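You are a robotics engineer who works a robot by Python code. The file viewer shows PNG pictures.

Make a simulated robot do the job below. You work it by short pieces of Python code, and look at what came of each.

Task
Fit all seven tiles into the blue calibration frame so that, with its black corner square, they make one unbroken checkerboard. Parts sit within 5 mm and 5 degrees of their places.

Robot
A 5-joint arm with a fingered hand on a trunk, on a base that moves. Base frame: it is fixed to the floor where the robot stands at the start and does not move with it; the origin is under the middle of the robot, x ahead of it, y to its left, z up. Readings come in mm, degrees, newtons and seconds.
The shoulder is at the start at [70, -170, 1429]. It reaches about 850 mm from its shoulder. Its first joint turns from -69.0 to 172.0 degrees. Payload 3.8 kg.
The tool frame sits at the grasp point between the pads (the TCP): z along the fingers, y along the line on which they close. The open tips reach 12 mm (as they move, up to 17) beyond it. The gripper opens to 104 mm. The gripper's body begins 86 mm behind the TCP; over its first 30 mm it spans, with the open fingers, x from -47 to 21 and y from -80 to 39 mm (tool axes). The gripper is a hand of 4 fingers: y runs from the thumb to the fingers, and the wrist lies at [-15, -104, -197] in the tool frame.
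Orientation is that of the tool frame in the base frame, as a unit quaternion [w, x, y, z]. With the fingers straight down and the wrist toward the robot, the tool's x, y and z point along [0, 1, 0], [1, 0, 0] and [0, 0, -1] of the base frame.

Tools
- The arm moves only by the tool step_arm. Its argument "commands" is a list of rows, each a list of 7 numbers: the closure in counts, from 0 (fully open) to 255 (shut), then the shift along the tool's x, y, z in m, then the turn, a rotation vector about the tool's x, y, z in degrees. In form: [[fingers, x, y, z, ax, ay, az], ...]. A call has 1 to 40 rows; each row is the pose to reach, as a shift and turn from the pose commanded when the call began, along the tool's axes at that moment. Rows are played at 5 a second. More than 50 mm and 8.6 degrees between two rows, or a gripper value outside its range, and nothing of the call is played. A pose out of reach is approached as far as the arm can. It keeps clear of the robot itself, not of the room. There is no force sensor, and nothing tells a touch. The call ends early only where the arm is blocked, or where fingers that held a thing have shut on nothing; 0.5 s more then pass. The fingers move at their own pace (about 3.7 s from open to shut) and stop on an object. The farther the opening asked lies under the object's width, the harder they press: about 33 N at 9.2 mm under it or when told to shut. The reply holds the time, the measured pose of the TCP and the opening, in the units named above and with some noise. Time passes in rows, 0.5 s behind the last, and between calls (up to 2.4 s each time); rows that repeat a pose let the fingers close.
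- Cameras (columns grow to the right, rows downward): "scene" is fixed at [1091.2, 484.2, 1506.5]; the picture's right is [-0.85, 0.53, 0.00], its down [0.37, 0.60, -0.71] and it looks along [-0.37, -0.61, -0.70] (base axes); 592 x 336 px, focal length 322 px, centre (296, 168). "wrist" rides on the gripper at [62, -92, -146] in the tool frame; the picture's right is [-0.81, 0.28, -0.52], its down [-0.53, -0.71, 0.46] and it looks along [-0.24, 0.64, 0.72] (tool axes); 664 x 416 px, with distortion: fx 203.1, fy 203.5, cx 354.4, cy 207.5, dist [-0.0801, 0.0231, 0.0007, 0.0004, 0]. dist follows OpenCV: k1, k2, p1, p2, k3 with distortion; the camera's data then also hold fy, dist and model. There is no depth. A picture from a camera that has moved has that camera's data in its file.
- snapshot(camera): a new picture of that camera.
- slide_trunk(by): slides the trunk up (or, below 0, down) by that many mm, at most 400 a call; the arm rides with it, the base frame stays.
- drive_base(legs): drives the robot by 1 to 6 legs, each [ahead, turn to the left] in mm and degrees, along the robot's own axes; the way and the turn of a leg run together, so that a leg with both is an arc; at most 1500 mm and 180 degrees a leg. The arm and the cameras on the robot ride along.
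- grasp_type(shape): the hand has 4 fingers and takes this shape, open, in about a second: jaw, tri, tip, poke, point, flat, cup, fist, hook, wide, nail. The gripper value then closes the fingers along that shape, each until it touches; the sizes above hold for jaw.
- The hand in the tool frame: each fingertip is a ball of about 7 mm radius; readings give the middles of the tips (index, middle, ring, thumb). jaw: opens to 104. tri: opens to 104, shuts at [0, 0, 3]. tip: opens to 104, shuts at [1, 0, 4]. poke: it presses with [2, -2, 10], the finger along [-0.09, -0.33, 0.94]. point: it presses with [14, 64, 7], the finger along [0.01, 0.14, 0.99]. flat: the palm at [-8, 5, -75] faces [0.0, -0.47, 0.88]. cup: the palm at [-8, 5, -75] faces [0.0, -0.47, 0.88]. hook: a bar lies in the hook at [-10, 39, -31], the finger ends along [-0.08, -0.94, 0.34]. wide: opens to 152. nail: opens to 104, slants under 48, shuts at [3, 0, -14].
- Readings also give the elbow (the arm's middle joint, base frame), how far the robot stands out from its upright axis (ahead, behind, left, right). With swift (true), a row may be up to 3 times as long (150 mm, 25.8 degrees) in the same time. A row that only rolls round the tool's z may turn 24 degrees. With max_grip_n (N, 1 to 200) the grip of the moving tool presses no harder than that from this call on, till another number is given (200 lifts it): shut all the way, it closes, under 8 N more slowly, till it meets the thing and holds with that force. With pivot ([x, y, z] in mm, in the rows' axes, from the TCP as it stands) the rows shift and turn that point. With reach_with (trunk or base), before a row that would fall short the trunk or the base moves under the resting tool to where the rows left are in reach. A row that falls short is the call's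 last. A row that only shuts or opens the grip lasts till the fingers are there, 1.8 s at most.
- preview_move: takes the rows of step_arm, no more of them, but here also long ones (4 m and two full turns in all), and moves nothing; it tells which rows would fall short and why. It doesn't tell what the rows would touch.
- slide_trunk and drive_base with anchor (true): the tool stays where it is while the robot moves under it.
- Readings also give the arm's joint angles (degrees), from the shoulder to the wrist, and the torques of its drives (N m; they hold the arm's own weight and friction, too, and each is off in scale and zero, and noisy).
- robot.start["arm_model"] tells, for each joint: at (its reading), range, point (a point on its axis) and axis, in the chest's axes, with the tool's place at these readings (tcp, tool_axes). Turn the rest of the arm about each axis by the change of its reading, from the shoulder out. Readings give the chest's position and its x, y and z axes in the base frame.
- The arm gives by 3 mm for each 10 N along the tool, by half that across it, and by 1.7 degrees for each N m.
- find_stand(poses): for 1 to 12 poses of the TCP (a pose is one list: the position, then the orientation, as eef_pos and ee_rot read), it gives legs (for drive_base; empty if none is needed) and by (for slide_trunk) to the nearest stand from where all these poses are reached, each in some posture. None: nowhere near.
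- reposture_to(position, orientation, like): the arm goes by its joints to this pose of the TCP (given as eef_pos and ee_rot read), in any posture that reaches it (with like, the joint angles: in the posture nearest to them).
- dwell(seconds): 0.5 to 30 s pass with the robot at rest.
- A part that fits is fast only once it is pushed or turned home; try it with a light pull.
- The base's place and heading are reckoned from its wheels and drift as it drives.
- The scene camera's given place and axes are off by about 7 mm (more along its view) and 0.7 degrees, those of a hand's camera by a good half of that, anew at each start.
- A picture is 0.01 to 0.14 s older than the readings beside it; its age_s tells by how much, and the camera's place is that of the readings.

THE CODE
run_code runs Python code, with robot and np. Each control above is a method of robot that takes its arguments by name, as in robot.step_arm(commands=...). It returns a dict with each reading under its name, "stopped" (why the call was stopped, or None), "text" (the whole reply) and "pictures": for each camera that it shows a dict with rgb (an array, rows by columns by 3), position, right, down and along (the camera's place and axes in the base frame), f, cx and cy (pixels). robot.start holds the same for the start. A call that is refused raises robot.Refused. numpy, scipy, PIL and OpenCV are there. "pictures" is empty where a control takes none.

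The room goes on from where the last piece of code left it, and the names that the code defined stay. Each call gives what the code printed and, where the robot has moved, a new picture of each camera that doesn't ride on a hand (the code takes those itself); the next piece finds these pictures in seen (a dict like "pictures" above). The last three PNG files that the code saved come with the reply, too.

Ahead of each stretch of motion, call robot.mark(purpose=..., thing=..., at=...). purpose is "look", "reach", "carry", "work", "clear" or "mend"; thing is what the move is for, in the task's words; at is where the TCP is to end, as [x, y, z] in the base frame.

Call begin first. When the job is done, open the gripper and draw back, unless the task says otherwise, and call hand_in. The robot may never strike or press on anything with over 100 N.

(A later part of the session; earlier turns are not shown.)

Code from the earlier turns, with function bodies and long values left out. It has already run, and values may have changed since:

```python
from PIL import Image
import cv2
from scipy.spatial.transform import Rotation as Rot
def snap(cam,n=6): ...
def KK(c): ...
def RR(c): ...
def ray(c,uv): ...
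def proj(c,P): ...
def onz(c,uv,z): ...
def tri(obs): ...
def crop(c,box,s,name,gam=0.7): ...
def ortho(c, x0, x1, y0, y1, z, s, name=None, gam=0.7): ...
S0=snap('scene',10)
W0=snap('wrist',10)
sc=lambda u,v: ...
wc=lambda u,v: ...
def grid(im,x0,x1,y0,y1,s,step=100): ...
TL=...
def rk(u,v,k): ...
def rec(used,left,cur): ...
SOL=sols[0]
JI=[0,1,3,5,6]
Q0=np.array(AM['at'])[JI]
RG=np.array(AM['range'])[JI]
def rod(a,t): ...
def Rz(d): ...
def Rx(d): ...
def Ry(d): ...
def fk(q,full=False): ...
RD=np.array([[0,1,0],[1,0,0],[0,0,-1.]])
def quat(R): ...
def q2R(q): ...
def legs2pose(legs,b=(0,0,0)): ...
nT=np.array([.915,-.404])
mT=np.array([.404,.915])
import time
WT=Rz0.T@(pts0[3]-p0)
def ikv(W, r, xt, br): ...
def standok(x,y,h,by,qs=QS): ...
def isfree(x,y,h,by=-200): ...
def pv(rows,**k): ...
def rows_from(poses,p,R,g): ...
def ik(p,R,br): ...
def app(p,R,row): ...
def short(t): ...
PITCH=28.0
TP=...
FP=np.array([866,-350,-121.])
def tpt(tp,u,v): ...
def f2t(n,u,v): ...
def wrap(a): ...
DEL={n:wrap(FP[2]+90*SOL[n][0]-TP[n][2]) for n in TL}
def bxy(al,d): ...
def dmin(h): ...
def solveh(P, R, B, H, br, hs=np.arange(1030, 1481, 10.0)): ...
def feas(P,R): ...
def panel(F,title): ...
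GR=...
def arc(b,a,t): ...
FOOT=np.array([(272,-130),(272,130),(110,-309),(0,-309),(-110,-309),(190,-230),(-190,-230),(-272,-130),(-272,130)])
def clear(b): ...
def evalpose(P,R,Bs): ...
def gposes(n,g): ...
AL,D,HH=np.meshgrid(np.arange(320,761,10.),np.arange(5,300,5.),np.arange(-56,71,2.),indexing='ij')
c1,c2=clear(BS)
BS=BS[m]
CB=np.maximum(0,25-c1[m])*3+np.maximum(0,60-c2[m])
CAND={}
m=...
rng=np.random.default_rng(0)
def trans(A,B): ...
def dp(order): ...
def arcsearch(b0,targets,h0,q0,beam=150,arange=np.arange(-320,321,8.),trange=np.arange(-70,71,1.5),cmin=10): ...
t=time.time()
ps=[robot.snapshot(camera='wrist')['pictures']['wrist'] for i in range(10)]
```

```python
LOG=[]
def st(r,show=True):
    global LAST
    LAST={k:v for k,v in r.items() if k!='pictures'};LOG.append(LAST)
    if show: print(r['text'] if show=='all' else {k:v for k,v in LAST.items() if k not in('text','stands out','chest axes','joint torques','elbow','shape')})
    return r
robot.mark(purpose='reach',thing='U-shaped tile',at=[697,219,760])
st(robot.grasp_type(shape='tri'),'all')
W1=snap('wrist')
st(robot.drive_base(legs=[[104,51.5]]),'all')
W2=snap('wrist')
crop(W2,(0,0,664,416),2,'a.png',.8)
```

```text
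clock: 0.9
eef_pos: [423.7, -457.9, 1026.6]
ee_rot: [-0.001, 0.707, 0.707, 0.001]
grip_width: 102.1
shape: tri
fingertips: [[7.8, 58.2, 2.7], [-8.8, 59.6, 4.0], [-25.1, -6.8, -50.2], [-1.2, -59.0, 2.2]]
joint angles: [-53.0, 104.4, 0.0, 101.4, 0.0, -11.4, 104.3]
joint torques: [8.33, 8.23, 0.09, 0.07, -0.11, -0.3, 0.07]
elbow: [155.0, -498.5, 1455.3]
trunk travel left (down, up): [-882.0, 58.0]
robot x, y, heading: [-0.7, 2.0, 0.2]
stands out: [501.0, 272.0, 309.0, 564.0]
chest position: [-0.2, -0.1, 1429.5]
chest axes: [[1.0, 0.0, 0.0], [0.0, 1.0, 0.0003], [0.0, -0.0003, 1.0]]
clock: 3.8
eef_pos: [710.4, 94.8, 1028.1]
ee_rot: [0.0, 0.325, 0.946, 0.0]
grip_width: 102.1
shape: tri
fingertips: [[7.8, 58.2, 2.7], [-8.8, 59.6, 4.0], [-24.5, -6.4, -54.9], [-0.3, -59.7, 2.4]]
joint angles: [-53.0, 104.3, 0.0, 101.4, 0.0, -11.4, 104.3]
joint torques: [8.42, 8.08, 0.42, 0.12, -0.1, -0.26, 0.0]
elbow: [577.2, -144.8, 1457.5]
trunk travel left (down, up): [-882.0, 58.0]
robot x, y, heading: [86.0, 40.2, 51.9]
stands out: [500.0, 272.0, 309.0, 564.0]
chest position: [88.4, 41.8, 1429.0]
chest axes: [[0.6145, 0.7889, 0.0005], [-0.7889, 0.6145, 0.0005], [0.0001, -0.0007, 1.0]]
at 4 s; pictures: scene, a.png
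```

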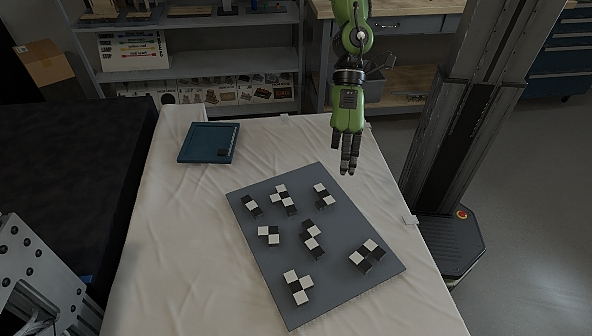

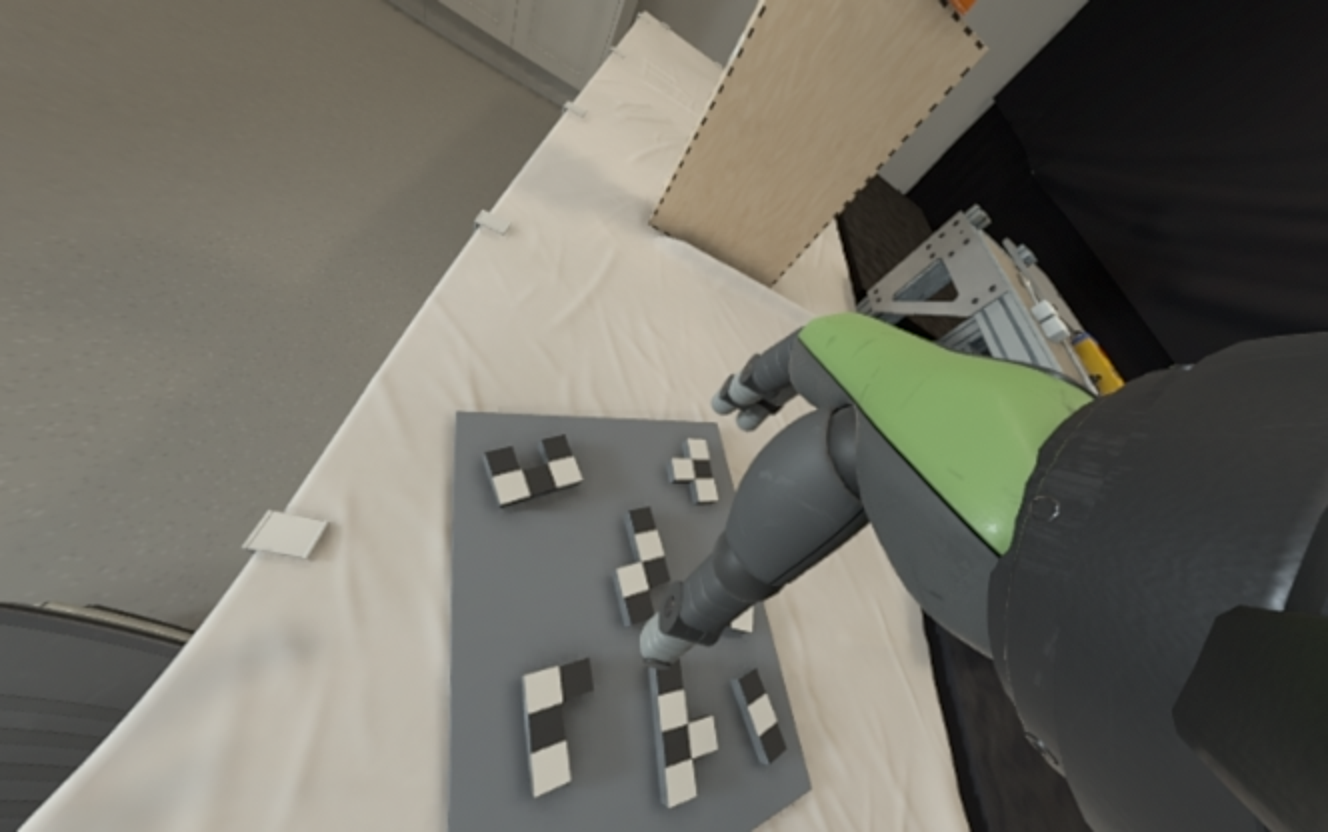

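```python
from scipy.optimize import least_squares
from scipy.ndimage import map_coordinates, gaussian_filter1d
GAP=0.7 # outer edge inset, mm
def tile_edges(n,ns=7):
    cs={(u,v):c for u,v,c in TL[n]} if n!='#' else {(0,0):0};E=[]
    for (u,v),c in cs.items():
        for du,dv in ((1,0),(-1,0),(0,1),(0,-1)):
            outer=(u+du,v+dv) not in cs
            if not outer and c==0: continue
            for s in np.linspace(-.36,.36,ns): E.append((u+du*.5-dv*s,v+dv*.5+du*s,du,dv,outer,c))
    return np.array(E,float)
ED={n:tile_edges(n) for n in list(TL)+['#']}
def epts(E,pitch=None,gap=None):
    pitch=PITCH if pitch is None else pitch; gap=GAP if gap is None else gap
    return np.c_[E[:,:2]*pitch-E[:,2:4]*gap*E[:,4:5],np.zeros(len(E))]
def lum(c):
    if 'L' not in c: c['L']=((c['rgb']/255)**2.2).mean(-1)
    return c['L']
def measure(c,P,Tn,Nn,pol,rad,img=None,minrel=.25):
    # P points, Tn tangents, Nn outward normals (3D); pol=+1: brighter outward
    img=lum(c) if img is None else img
    uv=proj(c,P);t=proj(c,P+Tn*.5)-uv;t/=np.linalg.norm(t,axis=1)[:,None]
    nn=np.c_[-t[:,1],t[:,0]];nn*=np.sign(((proj(c,P+Nn*.5)-uv)*nn).sum(1))[:,None]
    s=np.arange(-rad-2,rad+2.01,.1);pr=0
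    for k in (-.7,0,.7):
        X=uv[:,None]+nn[:,None]*s[None,:,None]+t[:,None]*k
        pr=pr+map_coordinates(img,[X[...,1],X[...,0]],order=3,mode='nearest')/3
    d=gaussian_filter1d(pr,6,axis=1,order=1)*np.reshape(pol,(-1,1))
    j=d[:,20:-20].argmax(1)+20;i=np.arange(len(P))
    a=pr[i,j-18];b=pr[i,j+18]
    ok=(j>20)&(j<len(s)-21)&(np.abs(a-b)>minrel*np.maximum(a,b))&(uv[:,0]>3)&(uv[:,1]>3)&(uv[:,0]<img.shape[1]-4)&(uv[:,1]<img.shape[0]-4)&((P-c['position'])@c['along']>20)
    m=uv+nn*s[j][:,None]
    if 'mask' in c: ok&=~c['mask'][np.clip(m[:,1].round().astype(int),0,img.shape[0]-1),np.clip(m[:,0].round().astype(int),0,img.shape[1]-1)]
    return m,nn,ok,a,b
def meas_tile(c,n,p,R,rad,black=True):
    E=ED[n];P=epts(E)@R.T+p;Nn=np.c_[E[:,2:4],0*E[:,0]]@R.T;Tn=np.c_[-E[:,3],E[:,2],0*E[:,0]]@R.T
    m,nn,ok,a,b=measure(c,P,Tn,Nn,1-2*E[:,5],rad)
    hidden=((c['position']-P)*Nn).sum(1)<0
    w=E[:,5]==1
    if w.any() and (ok&w).any():
        wl=np.percentile(a[w&ok],75); ok&=np.where(w,(a>.7*wl)&(b<.6*wl),a<.2*wl)
    ok&=w|(hidden&black)
    return E[ok],m[ok],nn[ok]
def pose4(x): return np.array([x[0],x[1],x[3]]),Rz(x[2])
def fit_tile(c,n,x,z,rads=(8,4,2,1.5),verbose=True):
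    x=np.array(x[:3],float)
    for rad in rads:
        E,m,nn=meas_tile(c,n,*pose4([*x,z]),rad)
        if len(E)<10: print(n,'few');return x
        f=lambda x:((proj(c,epts(E)@Rz(x[2]).T+[x[0],x[1],z])-m)*nn).sum(1)
        r=least_squares(f,x,loss='soft_l1' if rad>2 else 'cauchy',f_scale=.4);x=r.x
    if verbose: print(n,x,len(E),'med',np.median(np.abs(r.fun)).round(2))
    return x
def outline(n,p,R,dz=0):
    cs={(u,v) for u,v,c in TL[n]} if n!='#' else {(0,0)};L=[]
    for u,v in cs:
        lo=[u*PITCH-PITCH/2+GAP*((u-1,v) not in cs),v*PITCH-PITCH/2+GAP*((u,v-1) not in cs)];hi=[u*PITCH+PITCH/2-GAP*((u+1,v) not in cs),v*PITCH+PITCH/2-GAP*((u,v+1) not in cs)]
        L.append(np.array([[lo[0],lo[1],dz],[hi[0],lo[1],dz],[hi[0],hi[1],dz],[lo[0],hi[1],dz],[lo[0],lo[1],dz]])@R.T+p)
    return L
def show(c,lines,name,box=None,s=None,gam=.7,pts=None,pad=25):
    if box is None:
        uv=proj(c,np.vstack(lines));h,w=c['rgb'].shape[:2]
        box=(max(0,int(uv[:,0].min()-pad)),max(0,int(uv[:,1].min()-pad)),min(w,int(uv[:,0].max()+pad)),min(h,int(uv[:,1].max()+pad)))
    s=s or max(1,int(min(1500/(box[2]-box[0]),1100/(box[3]-box[1]))))
    im=(255*(np.clip(c['rgb'],0,255)/255)**gam).astype(np.uint8)
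    im=np.array(Image.fromarray(im).crop(box).resize(((box[2]-box[0])*s,(box[3]-box[1])*s),Image.BICUBIC))
    for L in lines:
        L=np.vstack([np.linspace(L[i],L[i+1],6) for i in range(len(L)-1)])
        uv=(proj(c,L)-box[:2]+.5)*s-.5;cv2.polylines(im,[(uv*16).round().astype(np.int32)],False,(255,40,40),1,cv2.LINE_AA,4)
    if pts is not None:
        for u in (np.array(pts)-box[:2]+.5)*s-.5: cv2.circle(im,tuple(int(round(a)) for a in u),2,(0,255,0),-1)
    Image.fromarray(im).save(name);print(name,box,s)
def coarse(c,n,x,z,rng_=24,stp=2,angs=(-4,0,4)):
    pts=np.array([(u+a,v+b,cc) for u,v,cc in TL[n] for a in(-.38,0,.38) for b in (-.38,0,.38)]);best=(-1e9,)
    g=np.array([(a,b,0) for a in np.arange(-rng_,rng_+1,stp) for b in np.arange(-rng_,rng_+1,stp)])
    for da in angs:
        P=np.c_[pts[:,:2]*PITCH,0*pts[:,0]]@Rz(x[2]+da).T+[x[0],x[1],z]
        uv=proj(c,(P[None]+g[:,None]).reshape(-1,3));v=map_coordinates(lum(c)**.45,[uv[:,1],uv[:,0]],order=1,cval=.4).reshape(len(g),-1)
        sc_=((v-.4)*(2*pts[:,2]-1)).sum(1);i=sc_.argmax()
        if sc_[i]>best[0]:best=(sc_[i],np.array([x[0]+g[i,0],x[1]+g[i,1],x[2]+da]))
    return best[1]
FT={}
for nm,c in (('W2',W2),('W0',W0),('S0',S0)):
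    print(nm);FT[nm]={n:fit_tile(c,n,coarse(c,n,TP[n],764),764,rads=(3,2,1.5)) for n in TL if (nm,n)!=('W2','V')}
show(W2,sum([outline(n,*pose4([*x,764])) for n,x in FT['W2'].items()],[]),'a.png')
```

```text
W2
T [902.32 216.21 -96.18] 91 med 0.09
I [881.14 -58.45 -84.18] 49 med 0.13
N [802.46 138.34 -87.75] 89 med 0.11
Y [791.66 -16.35 -98.82] 91 med 0.2
U [668.72 219.67 -79.5 ] 91 med 0.09
L [678.16  13.51 -93.05] 76 med 0.2
W0
T [893.57 210.24 -96.27] 71 med 0.09
V [ 861.8    20.89 -116.51] 48 med 0.1
I [873.62 -56.42 -84.88] 39 med 0.08
N [795.94 135.1  -87.96] 70 med 0.1
Y [785.57 -14.98 -98.56] 87 med 0.09
U [663.53 214.95 -80.11] 50 med 0.11
L [673.76  13.75 -92.71] 67 med 0.11
S0
T [911.13 211.58 -96.86] 84 med 0.3
V [ 875.69   13.95 -116.09] 70 med 0.2
I [885.1  -69.25 -85.36] 48 med 0.15
N [808.51 131.81 -88.79] 79 med 0.2
Y [795.12 -25.46 -99.31] 97 med 0.2
U [674.56 217.52 -79.94] 77 med 0.2
L [680.85   6.87 -93.26] 68 med 0.18
a.png (216, 191, 418, 416) 4
at 4 s; pictures: a.png
```

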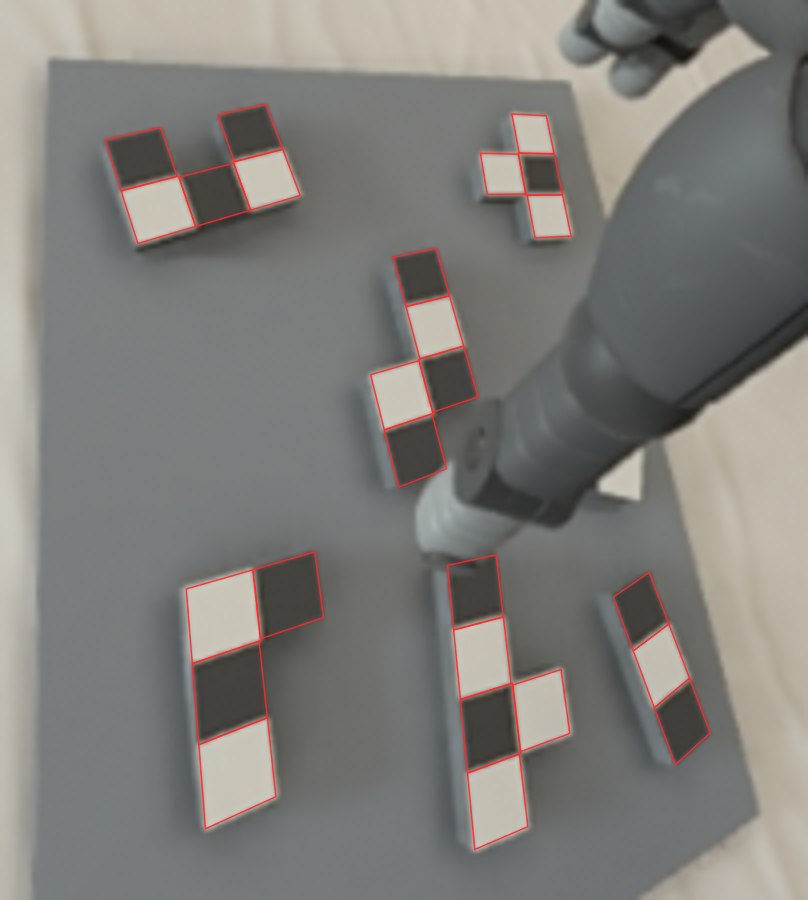

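```python
for n in FT['W2']: TP[n]=FT['W2'][n]
TP['V']=np.array([869.5,22,-116.3])
QC=Q0.copy(); GCUR=0
def chest():
    A=np.array(LAST['chest axes']);return np.array(LAST['chest position']),np.degrees(np.arctan2(A[0,1]-A[1,0],A[0,0]+A[1,1]))
def base(): 
    p,h=chest();return np.array([p[0],p[1],h])
def toolpose(): return np.array(LAST['eef_pos']),q2R(LAST['ee_rot'])
def ikw(P,R,h,br,b=None):
    b=base() if b is None else b
    return ik(Rz(-b[2])@(np.array(P,float)-[b[0],b[1],h]),Rz(-b[2])@R,br)
def fkw(q,h=None,b=None):
    b=base() if b is None else b;h=chest()[0][2] if h is None else h
    p,R=fk(q);return Rz(b[2])@p+[b[0],b[1],h],Rz(b[2])@R
def findh(P,R,br,b=None,verbose=True):
    hs=np.arange(1000,1487,1.);b=base() if b is None else b
    q,res,ok,_=solveh(P,R,b[None,:2],b[2:3],br,hs);q=q[0];res=res[0]
    lim=((q>RG[:,0])&(q<RG[:,1])).all(1)
    j=np.nonzero((res[1:]*res[:-1]<=0)&lim[1:])[0]
    out=[(hs[i]+res[i]/(res[i]-res[i+1]),q[i],res[i+1]-res[i]) for i in j]
    if verbose: print('findh',out)
    return out
def ikfit(P,R,h,q0,b=None,w=(1,1,1)):
    # exact position, nearest orientation (weights about tool axes)
    def f(q):
        p,Q=fkw(q,h,b);return np.r_[(p-P)*10,Rot.from_matrix(R.T@Q).as_rotvec(degrees=True)*w]
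    r=least_squares(f,np.clip(q0,RG[:,0]+1.1,RG[:,1]-1.1),bounds=(RG[:,0]+1,RG[:,1]-1));return r.x,np.r_[r.fun[:3]/10,r.fun[3:]/w]
def qpath(qs,vmm=40,vdeg=7,nmin=2):
    from scipy.interpolate import PchipInterpolator
    qs=np.array([QC]+list(qs));d=np.r_[0,np.cumsum(np.linalg.norm(np.diff(qs,axis=0),axis=1)+1e-6)]
    sp=PchipInterpolator(d,qs);ss=np.linspace(0,d[-1],200);F=[fk(q) for q in sp(ss)]
    ds=[max(np.linalg.norm(F[i+1][0]-F[i][0])/vmm,np.degrees(Rot.from_matrix(F[i][1].T@F[i+1][1]).magnitude())/vdeg,np.abs(sp(ss[i+1])-sp(ss[i])).max()/9,1e-9) for i in range(199)]
    cs=np.r_[0,np.cumsum(ds)];n=max(nmin,int(np.ceil(cs[-1]+1.6))) if cs[-1]>.3 else nmin
    v=np.minimum(1,np.minimum(np.arange(n)+.9,n-np.arange(n)-.1)/2.4);u=np.cumsum(v)/v.sum()
    return sp(np.interp(u*cs[-1],cs,ss))
def play(Q,g=None,dry=False,show=True,**k):
    global QC,GCUR
    g=GCUR if g is None else g
    rows=rows_from([fk(q) for q in Q],*fk(QC),g)
    t=pv(rows)
    if dry or not t.startswith('every'):
        print(t);print(np.array([np.r_[fkw(q)[0],fk(q,True)[2][2][2]+chest()[0][2],np.degrees(np.arccos(-fk(q)[1][2,2]))] for q in Q]).round());return None
    r=st(robot.step_arm(commands=rows,**k),show);QC=np.array(Q[-1]);GCUR=g if np.isscalar(g) else g[-1]
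    p,R=fkw(QC);P,Q_=toolpose();print('meas-model',P-p,Rot.from_matrix(Q_@R.T).as_rotvec(degrees=True),'dq',np.array(LAST['joint angles'])[JI]-QC,'stopped',r['stopped'])
    return r
def pickpose(n,g,z):
    yaw,u,v=g; rel=yaw+121-90*SOL[n][0]+(180 if n=='I' else 0)
    uv=f2t(n,u,v)
    if n=='I': uv=(2-uv[0],-uv[1])
    return np.r_[tpt(TP[n],*uv),z],Rz(TP[n][2]+rel)@RD
P,R=pickpose('U',GR['U'][0],761);print(P,R)
(h,q,_),=findh(P,R,0)
play(qpath([q]),dry=True)
```

```text
[696.77 222.03 761.  ] [[-0.18  0.98  0.  ]
 [ 0.98  0.18  0.  ]
 [ 0.    0.   -1.  ]]
findh [(np.float64(1210.7429252750892), array([  8.9 ,  24.99,  96.75, -78.02,  43.83]), np.float64(-0.059987346704291726))]
every row is in reach
[[ 719.   94. 1032. 1452.    2.]
 [ 739.   88. 1039. 1440.    6.]
 [ 761.   79. 1046. 1421.   11.]
 [ 779.   68. 1051. 1396.   16.]
 [ 794.   58. 1051. 1365.   19.]
 [ 802.   50. 1046. 1327.   21.]
 [ 802.   50. 1033. 1282.   22.]
 [ 793.   62. 1016. 1238.   20.]
 [ 777.   88.  998. 1198.   16.]
 [ 758.  119.  986. 1171.   12.]
 [ 739.  151.  980. 1152.    8.]
 [ 720.  184.  978. 1139.    4.]
 [ 704.  210.  979. 1132.    1.]
 [ 697.  222.  980. 1130.    0.]]
at 4 s; pictures: scene
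```

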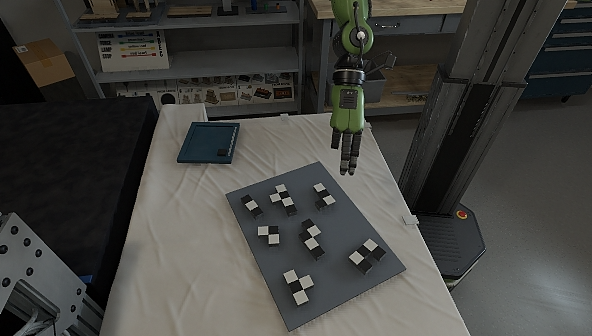

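```python
VIEWS=[]
def look(tag,n=6):
    c=snap('wrist',n);c['st']=dict(LAST);c['tag']=tag;c['qc']=QC.copy();c.pop('reads');VIEWS.append(c);return c
r=play(qpath([q]))
W3=look('U high')
if r is not None and r['stopped'] is None and np.linalg.norm(toolpose()[0]-fkw(q)[0])<10:
    st(robot.slide_trunk(by=-165))
    W4=look('U hover')
    crop(W4,(0,0,664,416),2,'a.png',.8)
```

```text
{'stopped': None, 'clock': 7.1, 'eef_pos': [696.3, 222.5, 979.6], 'ee_rot': [-0.001, 0.64, 0.768, 0.0], 'grip_width': 102.1, 'fingertips': [[7.8, 58.2, 2.7], [-8.8, 59.6, 4.0], [-24.5, -6.4, -54.9], [-0.3, -59.7, 2.4]], 'joint angles': [8.9, 24.9, 0.0, 96.7, 0.0, -78.0, 43.9], "joints allow a turn about the tool's z of": [0.0, 0.0], 'trunk travel left (down, up)': [-882.0, 58.0], 'robot x, y, heading': [85.9, 40.1, 51.9], 'chest position': [89.0, 42.5, 1429.9]}
meas-model [-1.39  0.23 -1.44] [ 0.11  0.15 -0.07] dq [-0.   -0.09 -0.05  0.02  0.07] stopped None
{'stopped': None, 'clock': 9.7, 'eef_pos': [695.7, 221.9, 815.8], 'ee_rot': [0.0, 0.64, 0.768, 0.001], 'grip_width': 102.1, 'fingertips': [[7.8, 58.2, 2.7], [-8.8, 59.6, 4.0], [-24.5, -6.4, -54.9], [-0.3, -59.7, 2.4]], 'joint angles': [8.9, 25.0, 0.0, 97.1, 0.0, -78.3, 43.9], 'trunk travel left (down, up)': [-717.0, 223.0], 'robot x, y, heading': [86.0, 40.2, 51.9], 'chest position': [88.2, 41.3, 1264.8]}
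at 10 s; pictures: scene, a.png
```

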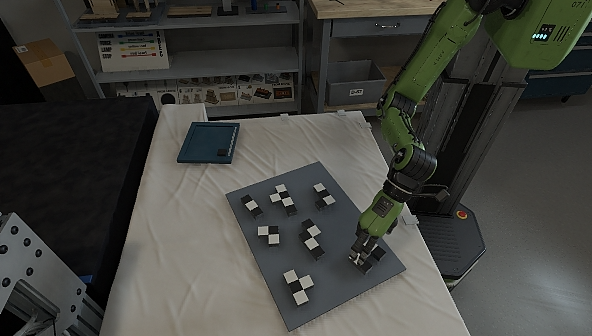

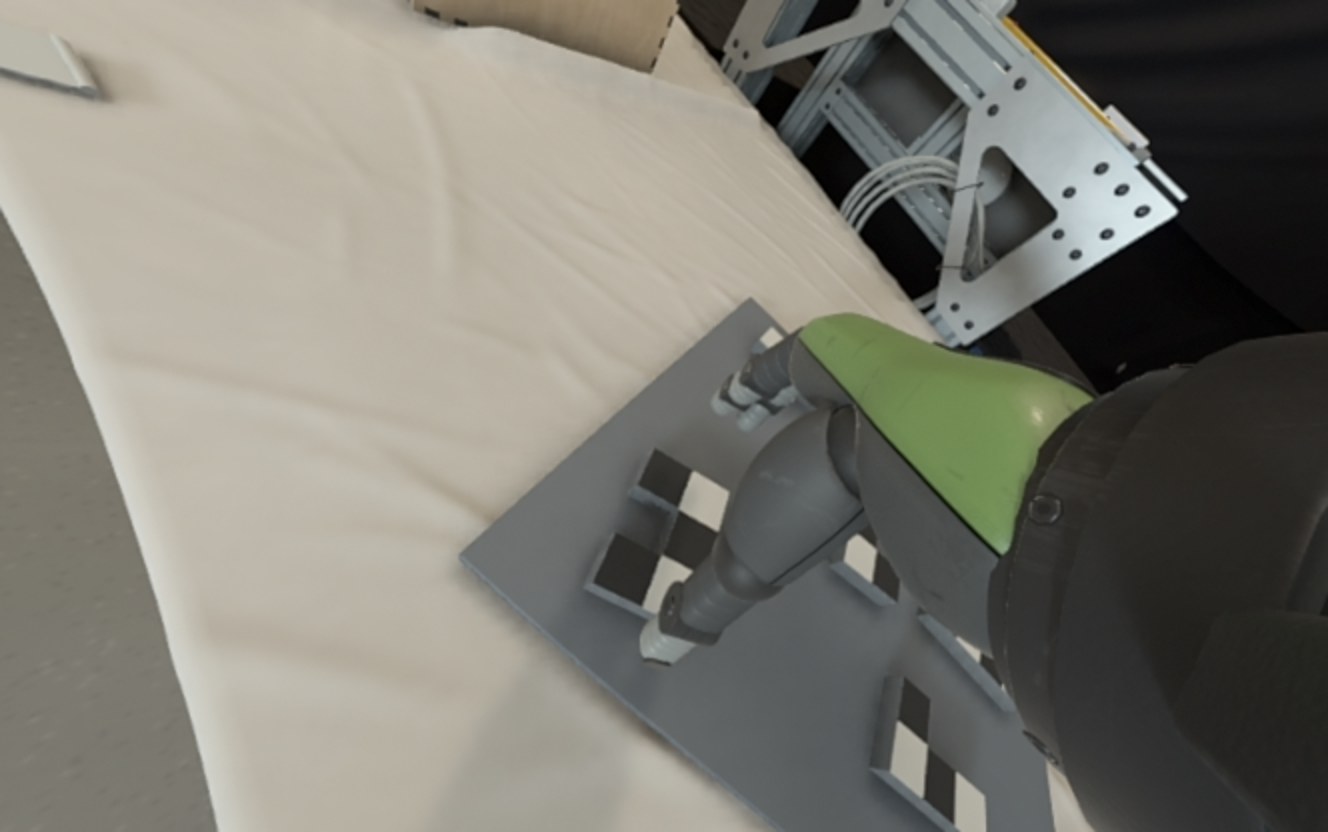

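```python
def polymask(poly,dil=3):
    m=np.zeros((416,664),np.uint8);cv2.fillPoly(m,[(np.array(poly)/2).round().astype(np.int32)],1);return cv2.dilate(m,np.ones((2*dil+1,2*dil+1),np.uint8))>0
BODY=[(800,328),(830,312),(880,318),(950,345),(1050,362),(1095,392),(1200,350),(1328,330),(1328,832),(1100,832),(1000,700),(985,655),(920,605),(868,520)]
MOPEN=polymask([(640,660),(640,630),(668,582),(690,575),(720,535),(728,495),(760,445),(800,412),(742,432),(712,408),(725,378),(760,355)]+BODY+[(800,585),(760,603),(720,640),(672,668)])
for c in (W0,W2,W3,W4): c['mask']=MOPEN
W2['st']=LOG[1];W0['st']=LOG[0]
ms=[]
for c in (W0,W2,W3,W4):
    R=q2R(c['st']['ee_rot']);ms.append((R.T@(c['position']-c['st']['eef_pos']),R.T@RR(c)));print(ms[-1][0],Rot.from_matrix(ms[-1][1]).as_rotvec(degrees=True))
MP=np.mean([m[0] for m in ms],0);MR=Rot.from_matrix([m[1] for m in ms]).mean().as_matrix()
def rv(v): return Rot.from_rotvec(v,degrees=True).as_matrix()
def withpose(c,p,R):
    d=dict(c);d['position']=p;d['right'],d['down'],d['along']=R.T;return d
def tool_of(c):
    R=RR(c)@MR.T;return c['position']-R@MP,R
def adj(c,he,e=np.zeros(6)):
    if 'dist' not in c: return withpose(c,c['position']+e[:3],rv(e[3:])@RR(c))
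    p,R=tool_of(c);R=rv(e[3:])@R;p=p+e[:3];return withpose(c,p+R@(MP+he[:3]),R@rv(he[3:])@MR)
for c in (W0,W2,W3,W4,S0): lum(c)
VS=[(W0,'TVINYUL',[3,3,.5,.07,.07,.3]),(W2,'TINYUL',[.6,.6,.6,.08,.08,.08]),(W3,'TNUL',[.6,.6,.6,.08,.08,.08]),(W4,'UL',[.6,.6,.6,.08,.08,.08]),(S0,'TVINYUL',[8,8,8,.7,.7,.7])]
OB=[]
for i,(c,ns,sg) in enumerate(VS):
    for n in ns:
        x=fit_tile(c,n,coarse(c,n,TP[n],764,12) if i in(0,4) else TP[n],764,rads=(4,2,1.5),verbose=i in(2,3))
        OB.append((i,n)+meas_tile(c,n,*pose4([*x,764]),1.5))
names=list(TL)
def ba_res(x):
    he=x[:6];z,pitch,gap,bw,bs,bb=x[6:12];tp=x[12:33].reshape(7,3);es=x[33:].reshape(-1,6);out=[]
    cs=[adj(v[0],he,e) for v,e in zip(VS,es)]
    for i,n,E,m,nn in OB:
        t=tp[names.index(n)]
        r=((proj(cs[i],epts(E,pitch,gap)@Rz(t[2]).T+[t[0],t[1],z])-m)*nn).sum(1)+np.where(E[:,5]==1,bw if 'dist' in cs[i] else bs,-bb)
        r=r/(.2 if 'dist' in cs[i] else .5);out.append(np.sign(r)*np.sqrt(np.log1p(r*r)))
    return np.concatenate(out+[he/[3,3,3,.4,.4,.4]]+[e/v[2] for v,e in zip(VS,es)])
x0=np.r_[np.zeros(6),764,28,.7,0,0,0,np.ravel([TP[n] for n in names]),np.zeros(6*len(VS))]
x0[33:36]=[5,2,0];x0[-6:-3]=[-5,6,0]
r=least_squares(ba_res,x0);x=r.x;sd=np.sqrt(np.diag(np.linalg.inv(r.jac.T@r.jac)))
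print(r.cost,len(r.fun));print(x[:12],sd[:12],sep='\n');print(x[12:33].reshape(7,3));print(x[33:].reshape(-1,6));XBA=x
```

```text
[  63.52  -91.6  -148.82] [-33.53  48.35 142.43]
[  62.65  -91.9  -146.7 ] [-33.3   48.15 142.6 ]
[  60.83  -92.27 -148.09] [-33.48  48.36 142.45]
[  61.06  -91.7  -147.16] [-33.35  48.19 142.55]
T [900.43 217.01 -96.12] 91 med 0.1
N few
U [666.37 220.37 -79.49] 77 med 0.1
L [675.62  11.88 -92.97] 77 med 0.28
U [666.44 221.94 -79.32] 45 med 0.09
L [676.11  12.41 -92.4 ] 67 med 0.29
138.33107829281417 1828
[  0.39   0.51  -1.65  -0.24   0.56  -0.02 766.26  28.07   0.47  -0.03   0.06  -0.02]
[1.23 1.24 2.82 0.05 0.05 0.19 3.02 0.08 0.04 0.01 0.03 0.02]
[[ 900.81  221.38  -96.39]
 [ 866.97   27.68 -116.5 ]
 [ 877.35  -51.89  -84.69]
 [ 800.56  143.3   -88.07]
 [ 788.85  -10.23  -98.95]
 [ 667.02  224.97  -79.41]
 [ 676.01   19.    -92.95]]
[[ -2.39  -3.72  -0.26   0.03   0.11   0.07]
 [ -0.01  -0.1    0.4    0.14  -0.09  -0.  ]
 [  0.11  -0.04  -0.55  -0.03   0.03  -0.01]
 [  0.04   0.29   0.59   0.    -0.03   0.01]
 [ -9.06  -0.68 -11.57   0.45   0.52   0.35]]
at 10 s; pictures: none, as the robot has not moved
```

```python
HE=XBA[:6].copy();GAP=.5;ZT=XBA[6]
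for i,n in enumerate(names): TP[n]=XBA[12+3*i:15+3*i].copy()
def toolcam(c,he=None):
    he=HE if he is None else he;lum(c);return withpose(c,MP+he[:3],rv(he[3:])@MR)
def ball(c,P,r=7):
    d=np.array(P)-c['position'];d/=np.linalg.norm(d);a=np.cross(d,[1,0,0]);a/=np.linalg.norm(a);b=np.cross(d,a)
    t=np.linspace(0,2*np.pi,25)[:,None];return np.array(P)+r*(a*np.cos(t)+b*np.sin(t))
print(MP+HE[:3])
c=toolcam(W2);show(c,[ball(c,p) for p in LAST['fingertips'][:2]],'a.png',s=14,pad=14)
c=toolcam(W0);show(c,[ball(c,p) for p in LAST['fingertips'][3:]],'b.png',s=14,pad=14)
c=adj(W4,HE,XBA[33:].reshape(-1,6)[3])
show(c,sum([outline(n,*pose4([*TP[n],ZT]),dz) for n in 'UL' for dz in (0,-18)],[]),'c.png',pad=8)
for a,b in [((461,558),(457,411)),((752,297),(716,423))]:
    print(tri([(c,wc(*a)),(adj(W2,HE,XBA[39:45]),wc(*b))]))
```

```text
[  62.4   -91.36 -149.34]
a.png (341, 180, 393, 228) 14
b.png (306, 294, 353, 343) 14
c.png (282, 215, 500, 416) 5
(array([629.91, 288.91, 752.66]), [array([ 0.42, -0.7 ]), array([-0.34,  0.09])])
(array([954.4 , 264.58, 752.07]), [array([0.  , 0.14]), array([ 0.04, -0.08])])
at 10 s; pictures: a.png, b.png, c.png
```

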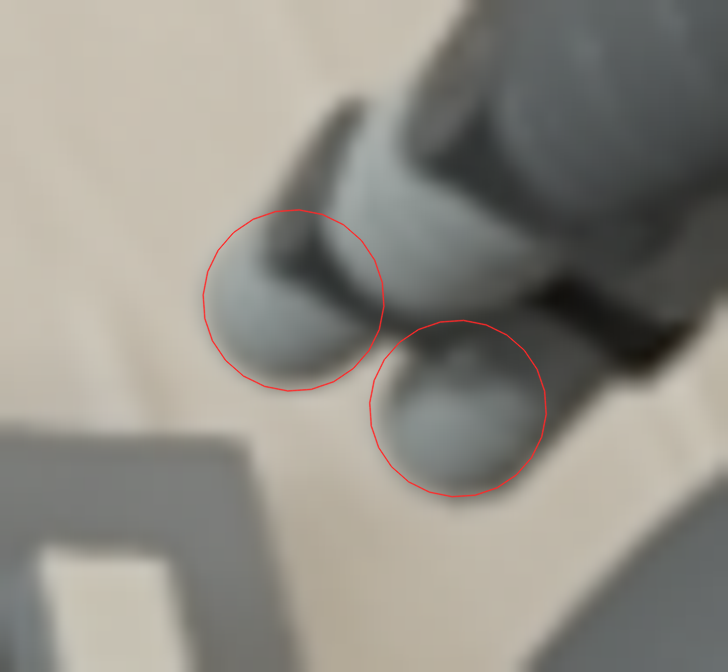

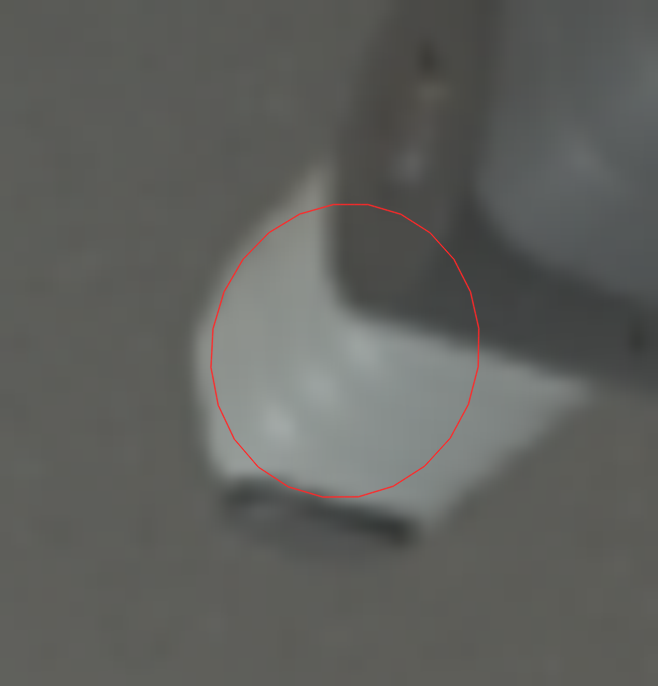

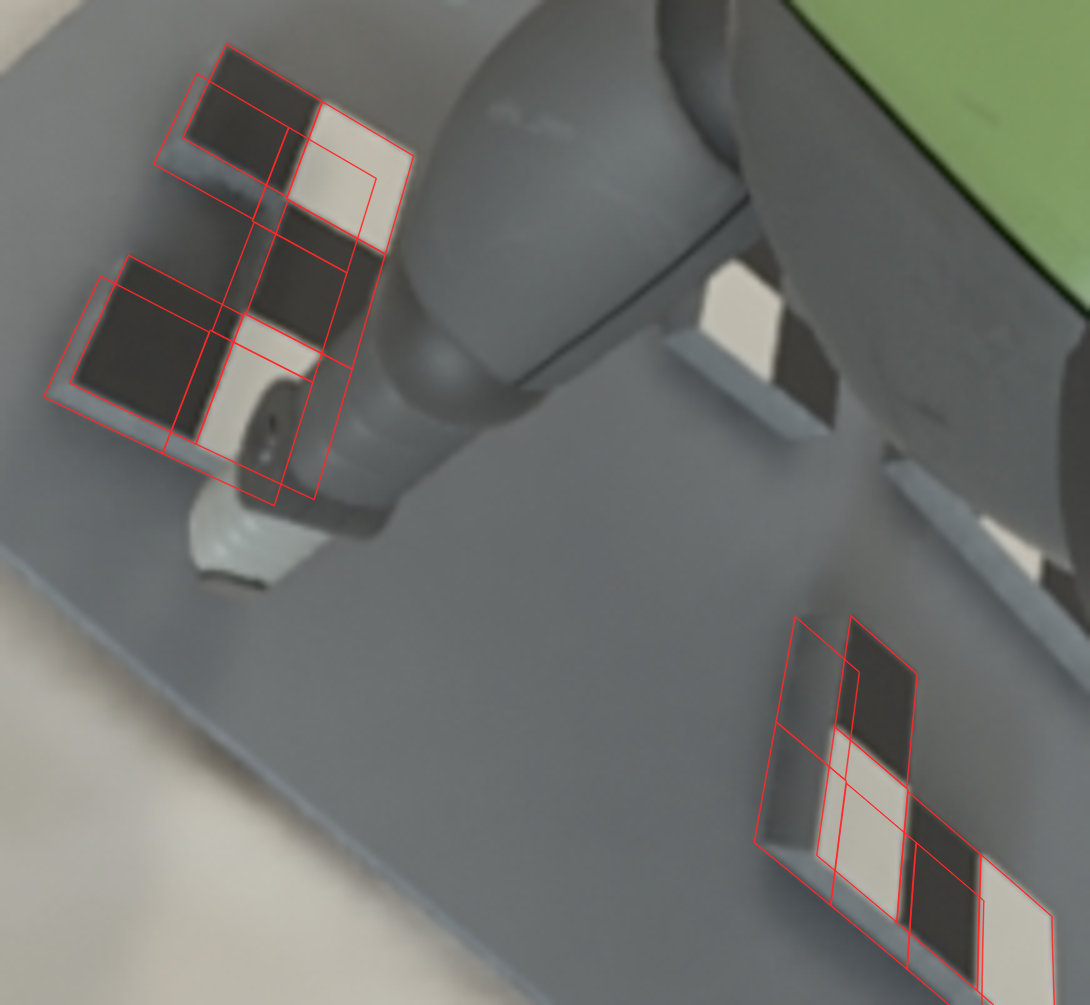

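```python
ES=XBA[33:].reshape(-1,6)
CA=[adj(v[0],HE,e) for v,e in zip(VS,ES)]
def wall(c,n,a,b,p=None,R=None,s=10):
    if p is None:p,R=pose4([*TP[n],ZT])
    a=np.array(a)*PITCH;b=np.array(b)*PITCH;L=np.linalg.norm(b-a);d=(b-a)/L;nin=np.array([-d[1],d[0]])
    nin=nin*np.sign(-(R.T@(c['position']-p))[:2]@nin+a@nin)
    tt=np.arange(-10,125,1/s);zz=np.arange(5,-25,-1/s);T,Z=np.meshgrid(tt,zz)
    P=np.c_[a+nin*GAP+T.ravel()[:,None]*d,Z.ravel()]@R.T+p;uv=proj(c,P).reshape(T.shape+(2,)).astype(np.float32)
    im=np.clip(cv2.remap(c['rgb'].astype(np.float32),uv[...,0],uv[...,1],cv2.INTER_CUBIC)*2.6-110,0,255).astype(np.uint8)
    for z in (0,-5,-10,-15,-20):
        for x in range(0,im.shape[1],150): cv2.line(im,(x,(5-z)*s),(x+15,(5-z)*s),(255,0,0))
    return im
Image.fromarray(np.vstack([wall(CA[0],'L',(-.5,-.5),(2.5,-.5)),wall(CA[0],'Y',(-.5,-.5),(3.5,-.5)),wall(CA[0],'U',(1.5,-.5),(1.5,2.5)),wall(CA[3],'L',(-.5,-.5),(-.5,1.5)),wall(CA[3],'N',(1.5,-1.5),(3.5,-1.5))])).save('a.png')
crop(W4,(410,330,500,416),12,'b.png',.8);crop(W4,(285,218,370,315),11,'c.png',.8)
```

```text
at 10 s; pictures: a.png, b.png, c.png
```

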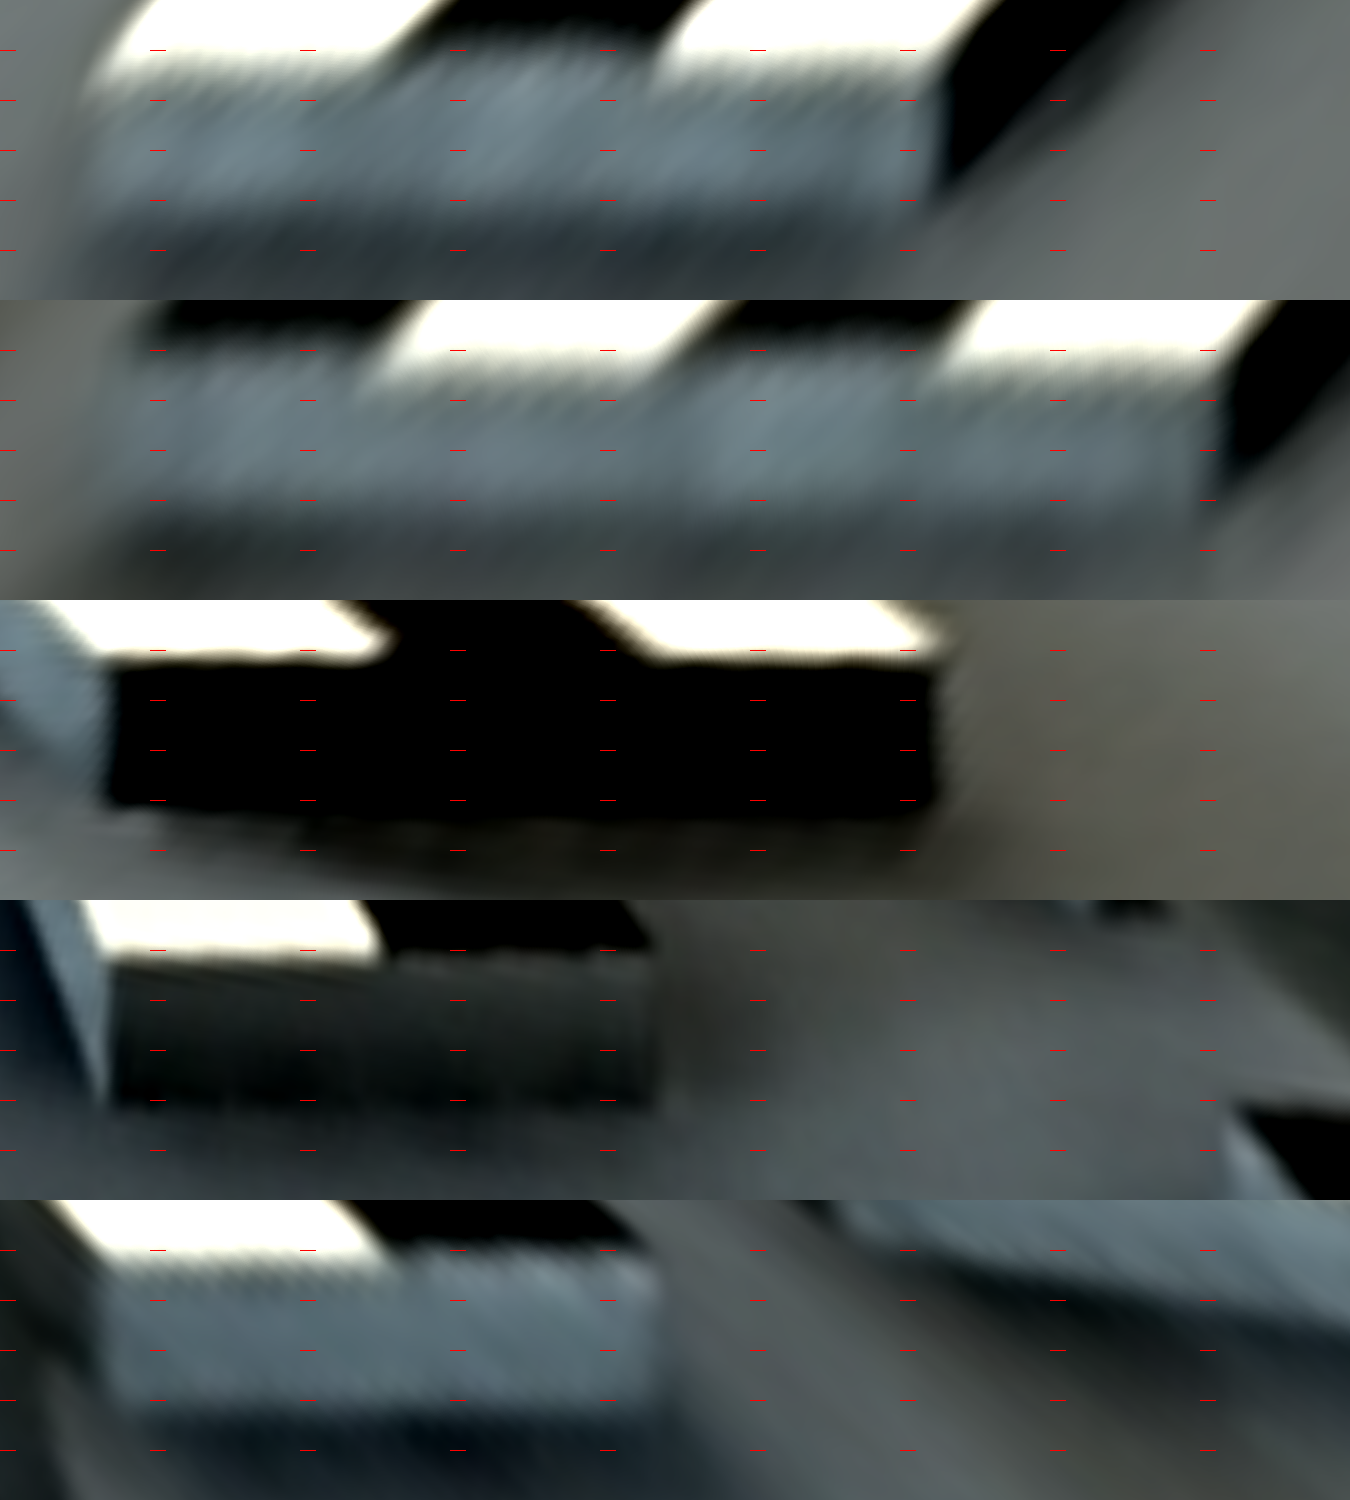

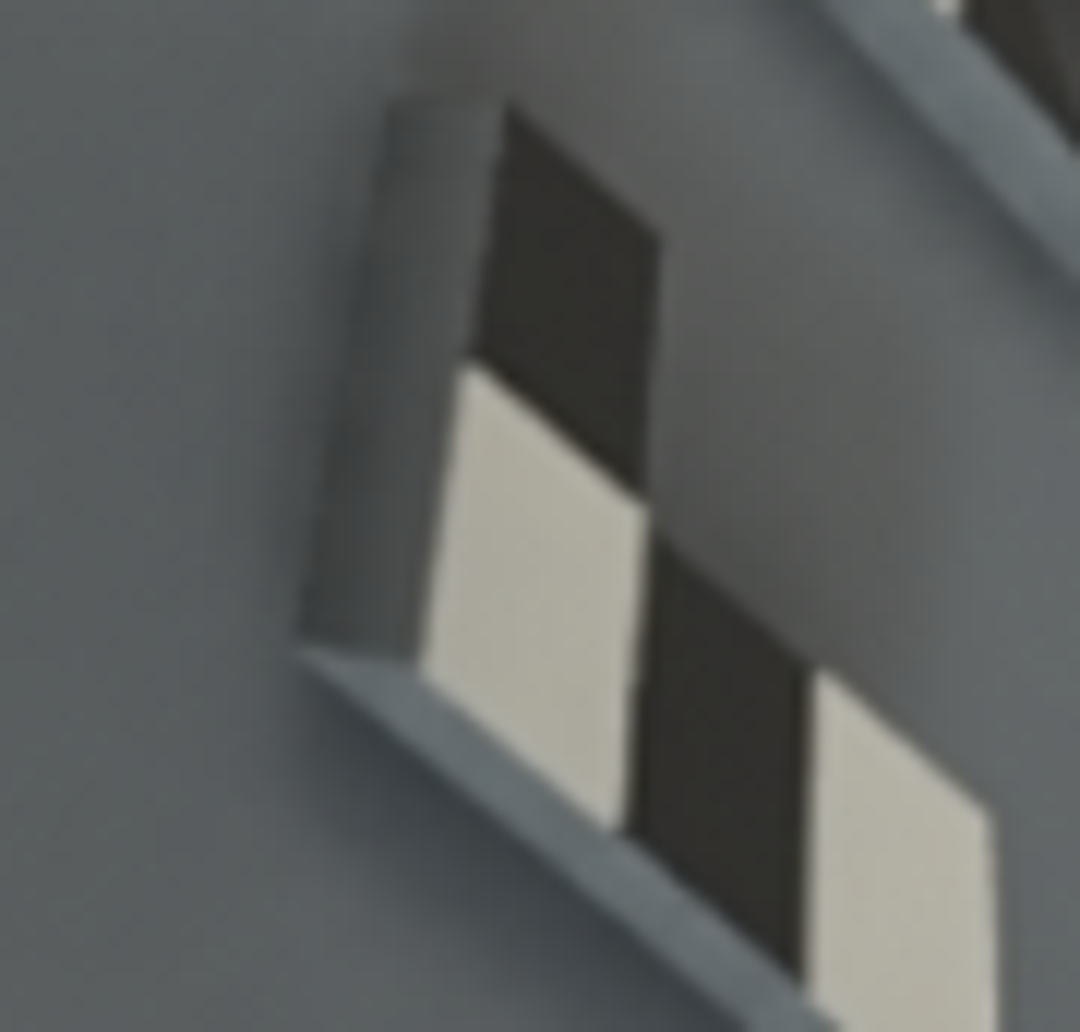

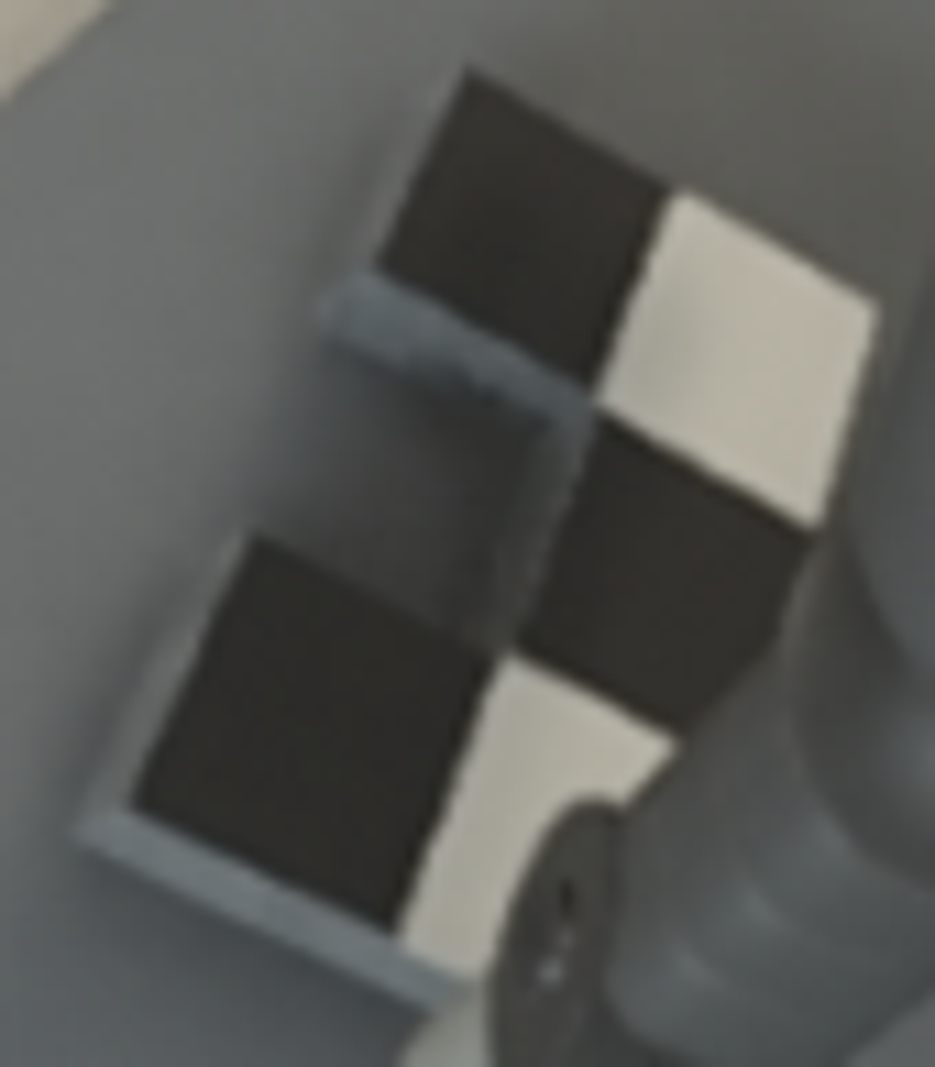

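```python
TH=16.
def true_tool(c,e):
    p,R=tool_of(c);return p+e[:3],rv(e[3:])@R
def to_model(P,R,Pt,Rt):
    # desired map pose -> pose for my model, given the true present pose (Pt,Rt)
    pm,Rm=fkw(QC);dR=Rm@Rt.T;yaw=np.degrees(np.arctan2(dR[1,0]-dR[0,1],dR[0,0]+dR[1,1]))
    return pm+Rz(yaw)@(np.array(P)-Pt),dR@R
Pt,Rt=true_tool(W4,ES[3]);print(Pt,fkw(QC)[0])
P,R=pickpose('U',GR['U'][0],765);Pm,Rm=to_model(P,R,Pt,Rt);print(P,Pm)
(h,q,_),=findh(Pm,Rm,0)
q,e=ikfit(Pm,Rm,h,q);print(q,e,fkw(q)[0])
r=play(qpath([q]),g=16)
```

```text
[695.89 221.34 815.71] [696.89 221.07 815.94]
[695.06 227.36 765.  ] [696.06 227.09 765.23]
findh [(np.float64(1200.187847320782), array([ 10.22,  24.78,  98.22, -80.68,  43.  ]), np.float64(-0.058502673457448924))]
[ 10.21  24.76  98.19 -80.65  43.01] [-0.    0.   -0.   -0.01 -0.01  0.  ] [696.06 227.09 829.84]
{'stopped': None, 'clock': 10.5, 'eef_pos': [696.0, 228.8, 829.1], 'ee_rot': [-0.001, 0.64, 0.768, 0.0], 'grip_width': 97.3, 'fingertips': [[7.8, 53.3, 4.8], [-9.3, 55.6, 4.3], [-24.5, -6.4, -54.9], [0.5, -56.7, 3.4]], 'joint angles': [10.2, 24.7, 0.0, 98.1, 0.0, -80.6, 43.3], "joints allow a turn about the tool's z of": [0.0, 0.0], 'trunk travel left (down, up)': [-717.0, 223.0], 'robot x, y, heading': [86.0, 40.2, 51.9], 'chest position': [88.4, 41.3, 1264.8]}
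meas-model [-0.26  1.71 -0.74] [ 0.22  0.12 -0.27] dq [-0.01 -0.06 -0.09  0.05  0.29] stopped None
at 10 s; pictures: scene
```

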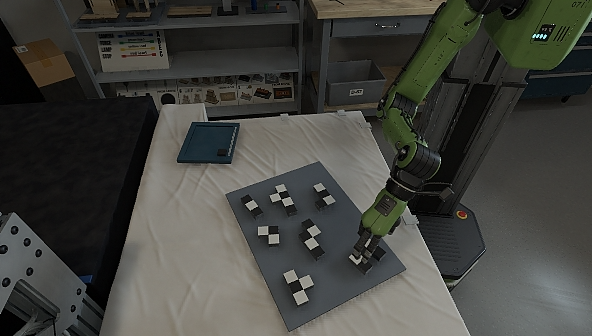

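```python
def rob(r): return np.sign(r)*np.sqrt(np.log1p(r*r))
def localize(c,ns,sig=(5,5,.8,.12,.12,.6),rads=(5,2,1.5),e=None):
    e=np.zeros(6) if e is None else np.array(e,float);lum(c)
    for rad in rads:
        ob=[(n,)+meas_tile(adj(c,HE,e),n,*pose4([*TP[n],ZT]),rad) for n in ns]
        def f(e):
            a=adj(c,HE,e)
            return np.concatenate([rob(((proj(a,epts(E)@Rz(TP[n][2]).T+[*TP[n][:2],ZT])-m)*nn).sum(1)/(.2 if rad<3 else 1)) for n,E,m,nn in ob]+[e/sig])
        r=least_squares(f,e);e=r.x
    print('loc',e,{n:len(E) for n,E,_,_ in ob},'rms',np.sqrt(np.mean(r.fun**2)).round(2));c['e']=e
    return true_tool(c,e)
c=look('U hover2');c['mask']=MOPEN
Pt,Rt=localize(c,'UL');print(Pt,P,Rot.from_matrix(Rt@R.T).as_rotvec(degrees=True))
if np.linalg.norm((Pt-P)[:2])<2.5:
    st(robot.slide_trunk(by=float(766.5-Pt[2])))
    c=look('U down');c['mask']=MOPEN;Pt,Rt=localize(c,'UL');print(Pt)
    crop(c,(250,150,450,360),5,'a.png')
```

```text
loc [ 1.05 -0.02 -0.34  0.07  0.03 -0.11] {'U': 40, 'L': 67} rms 0.46
[696.2  227.61 827.62] [695.06 227.36 765.  ] [ 0.08  0.1  -0.18]
{'stopped': None, 'clock': 11.8, 'eef_pos': [696.6, 226.6, 770.4], 'ee_rot': [0.0, 0.64, 0.768, 0.001], 'grip_width': 97.5, 'fingertips': [[8.2, 54.7, 4.3], [-9.3, 55.6, 4.3], [-24.5, -6.4, -54.9], [0.5, -56.7, 3.4]], 'joint angles': [10.2, 24.8, 0.0, 98.3, 0.0, -80.7, 43.3], 'trunk travel left (down, up)': [-656.0, 284.0], 'robot x, y, heading': [86.0, 40.2, 51.9], 'chest position': [87.9, 41.1, 1203.6]}
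loc [ 1.31 -0.09 -0.72  0.12  0.11 -0.04] {'U': 13, 'L': 49} rms 0.5
[695.89 227.43 767.91]
at 12 s; pictures: scene, a.png
```

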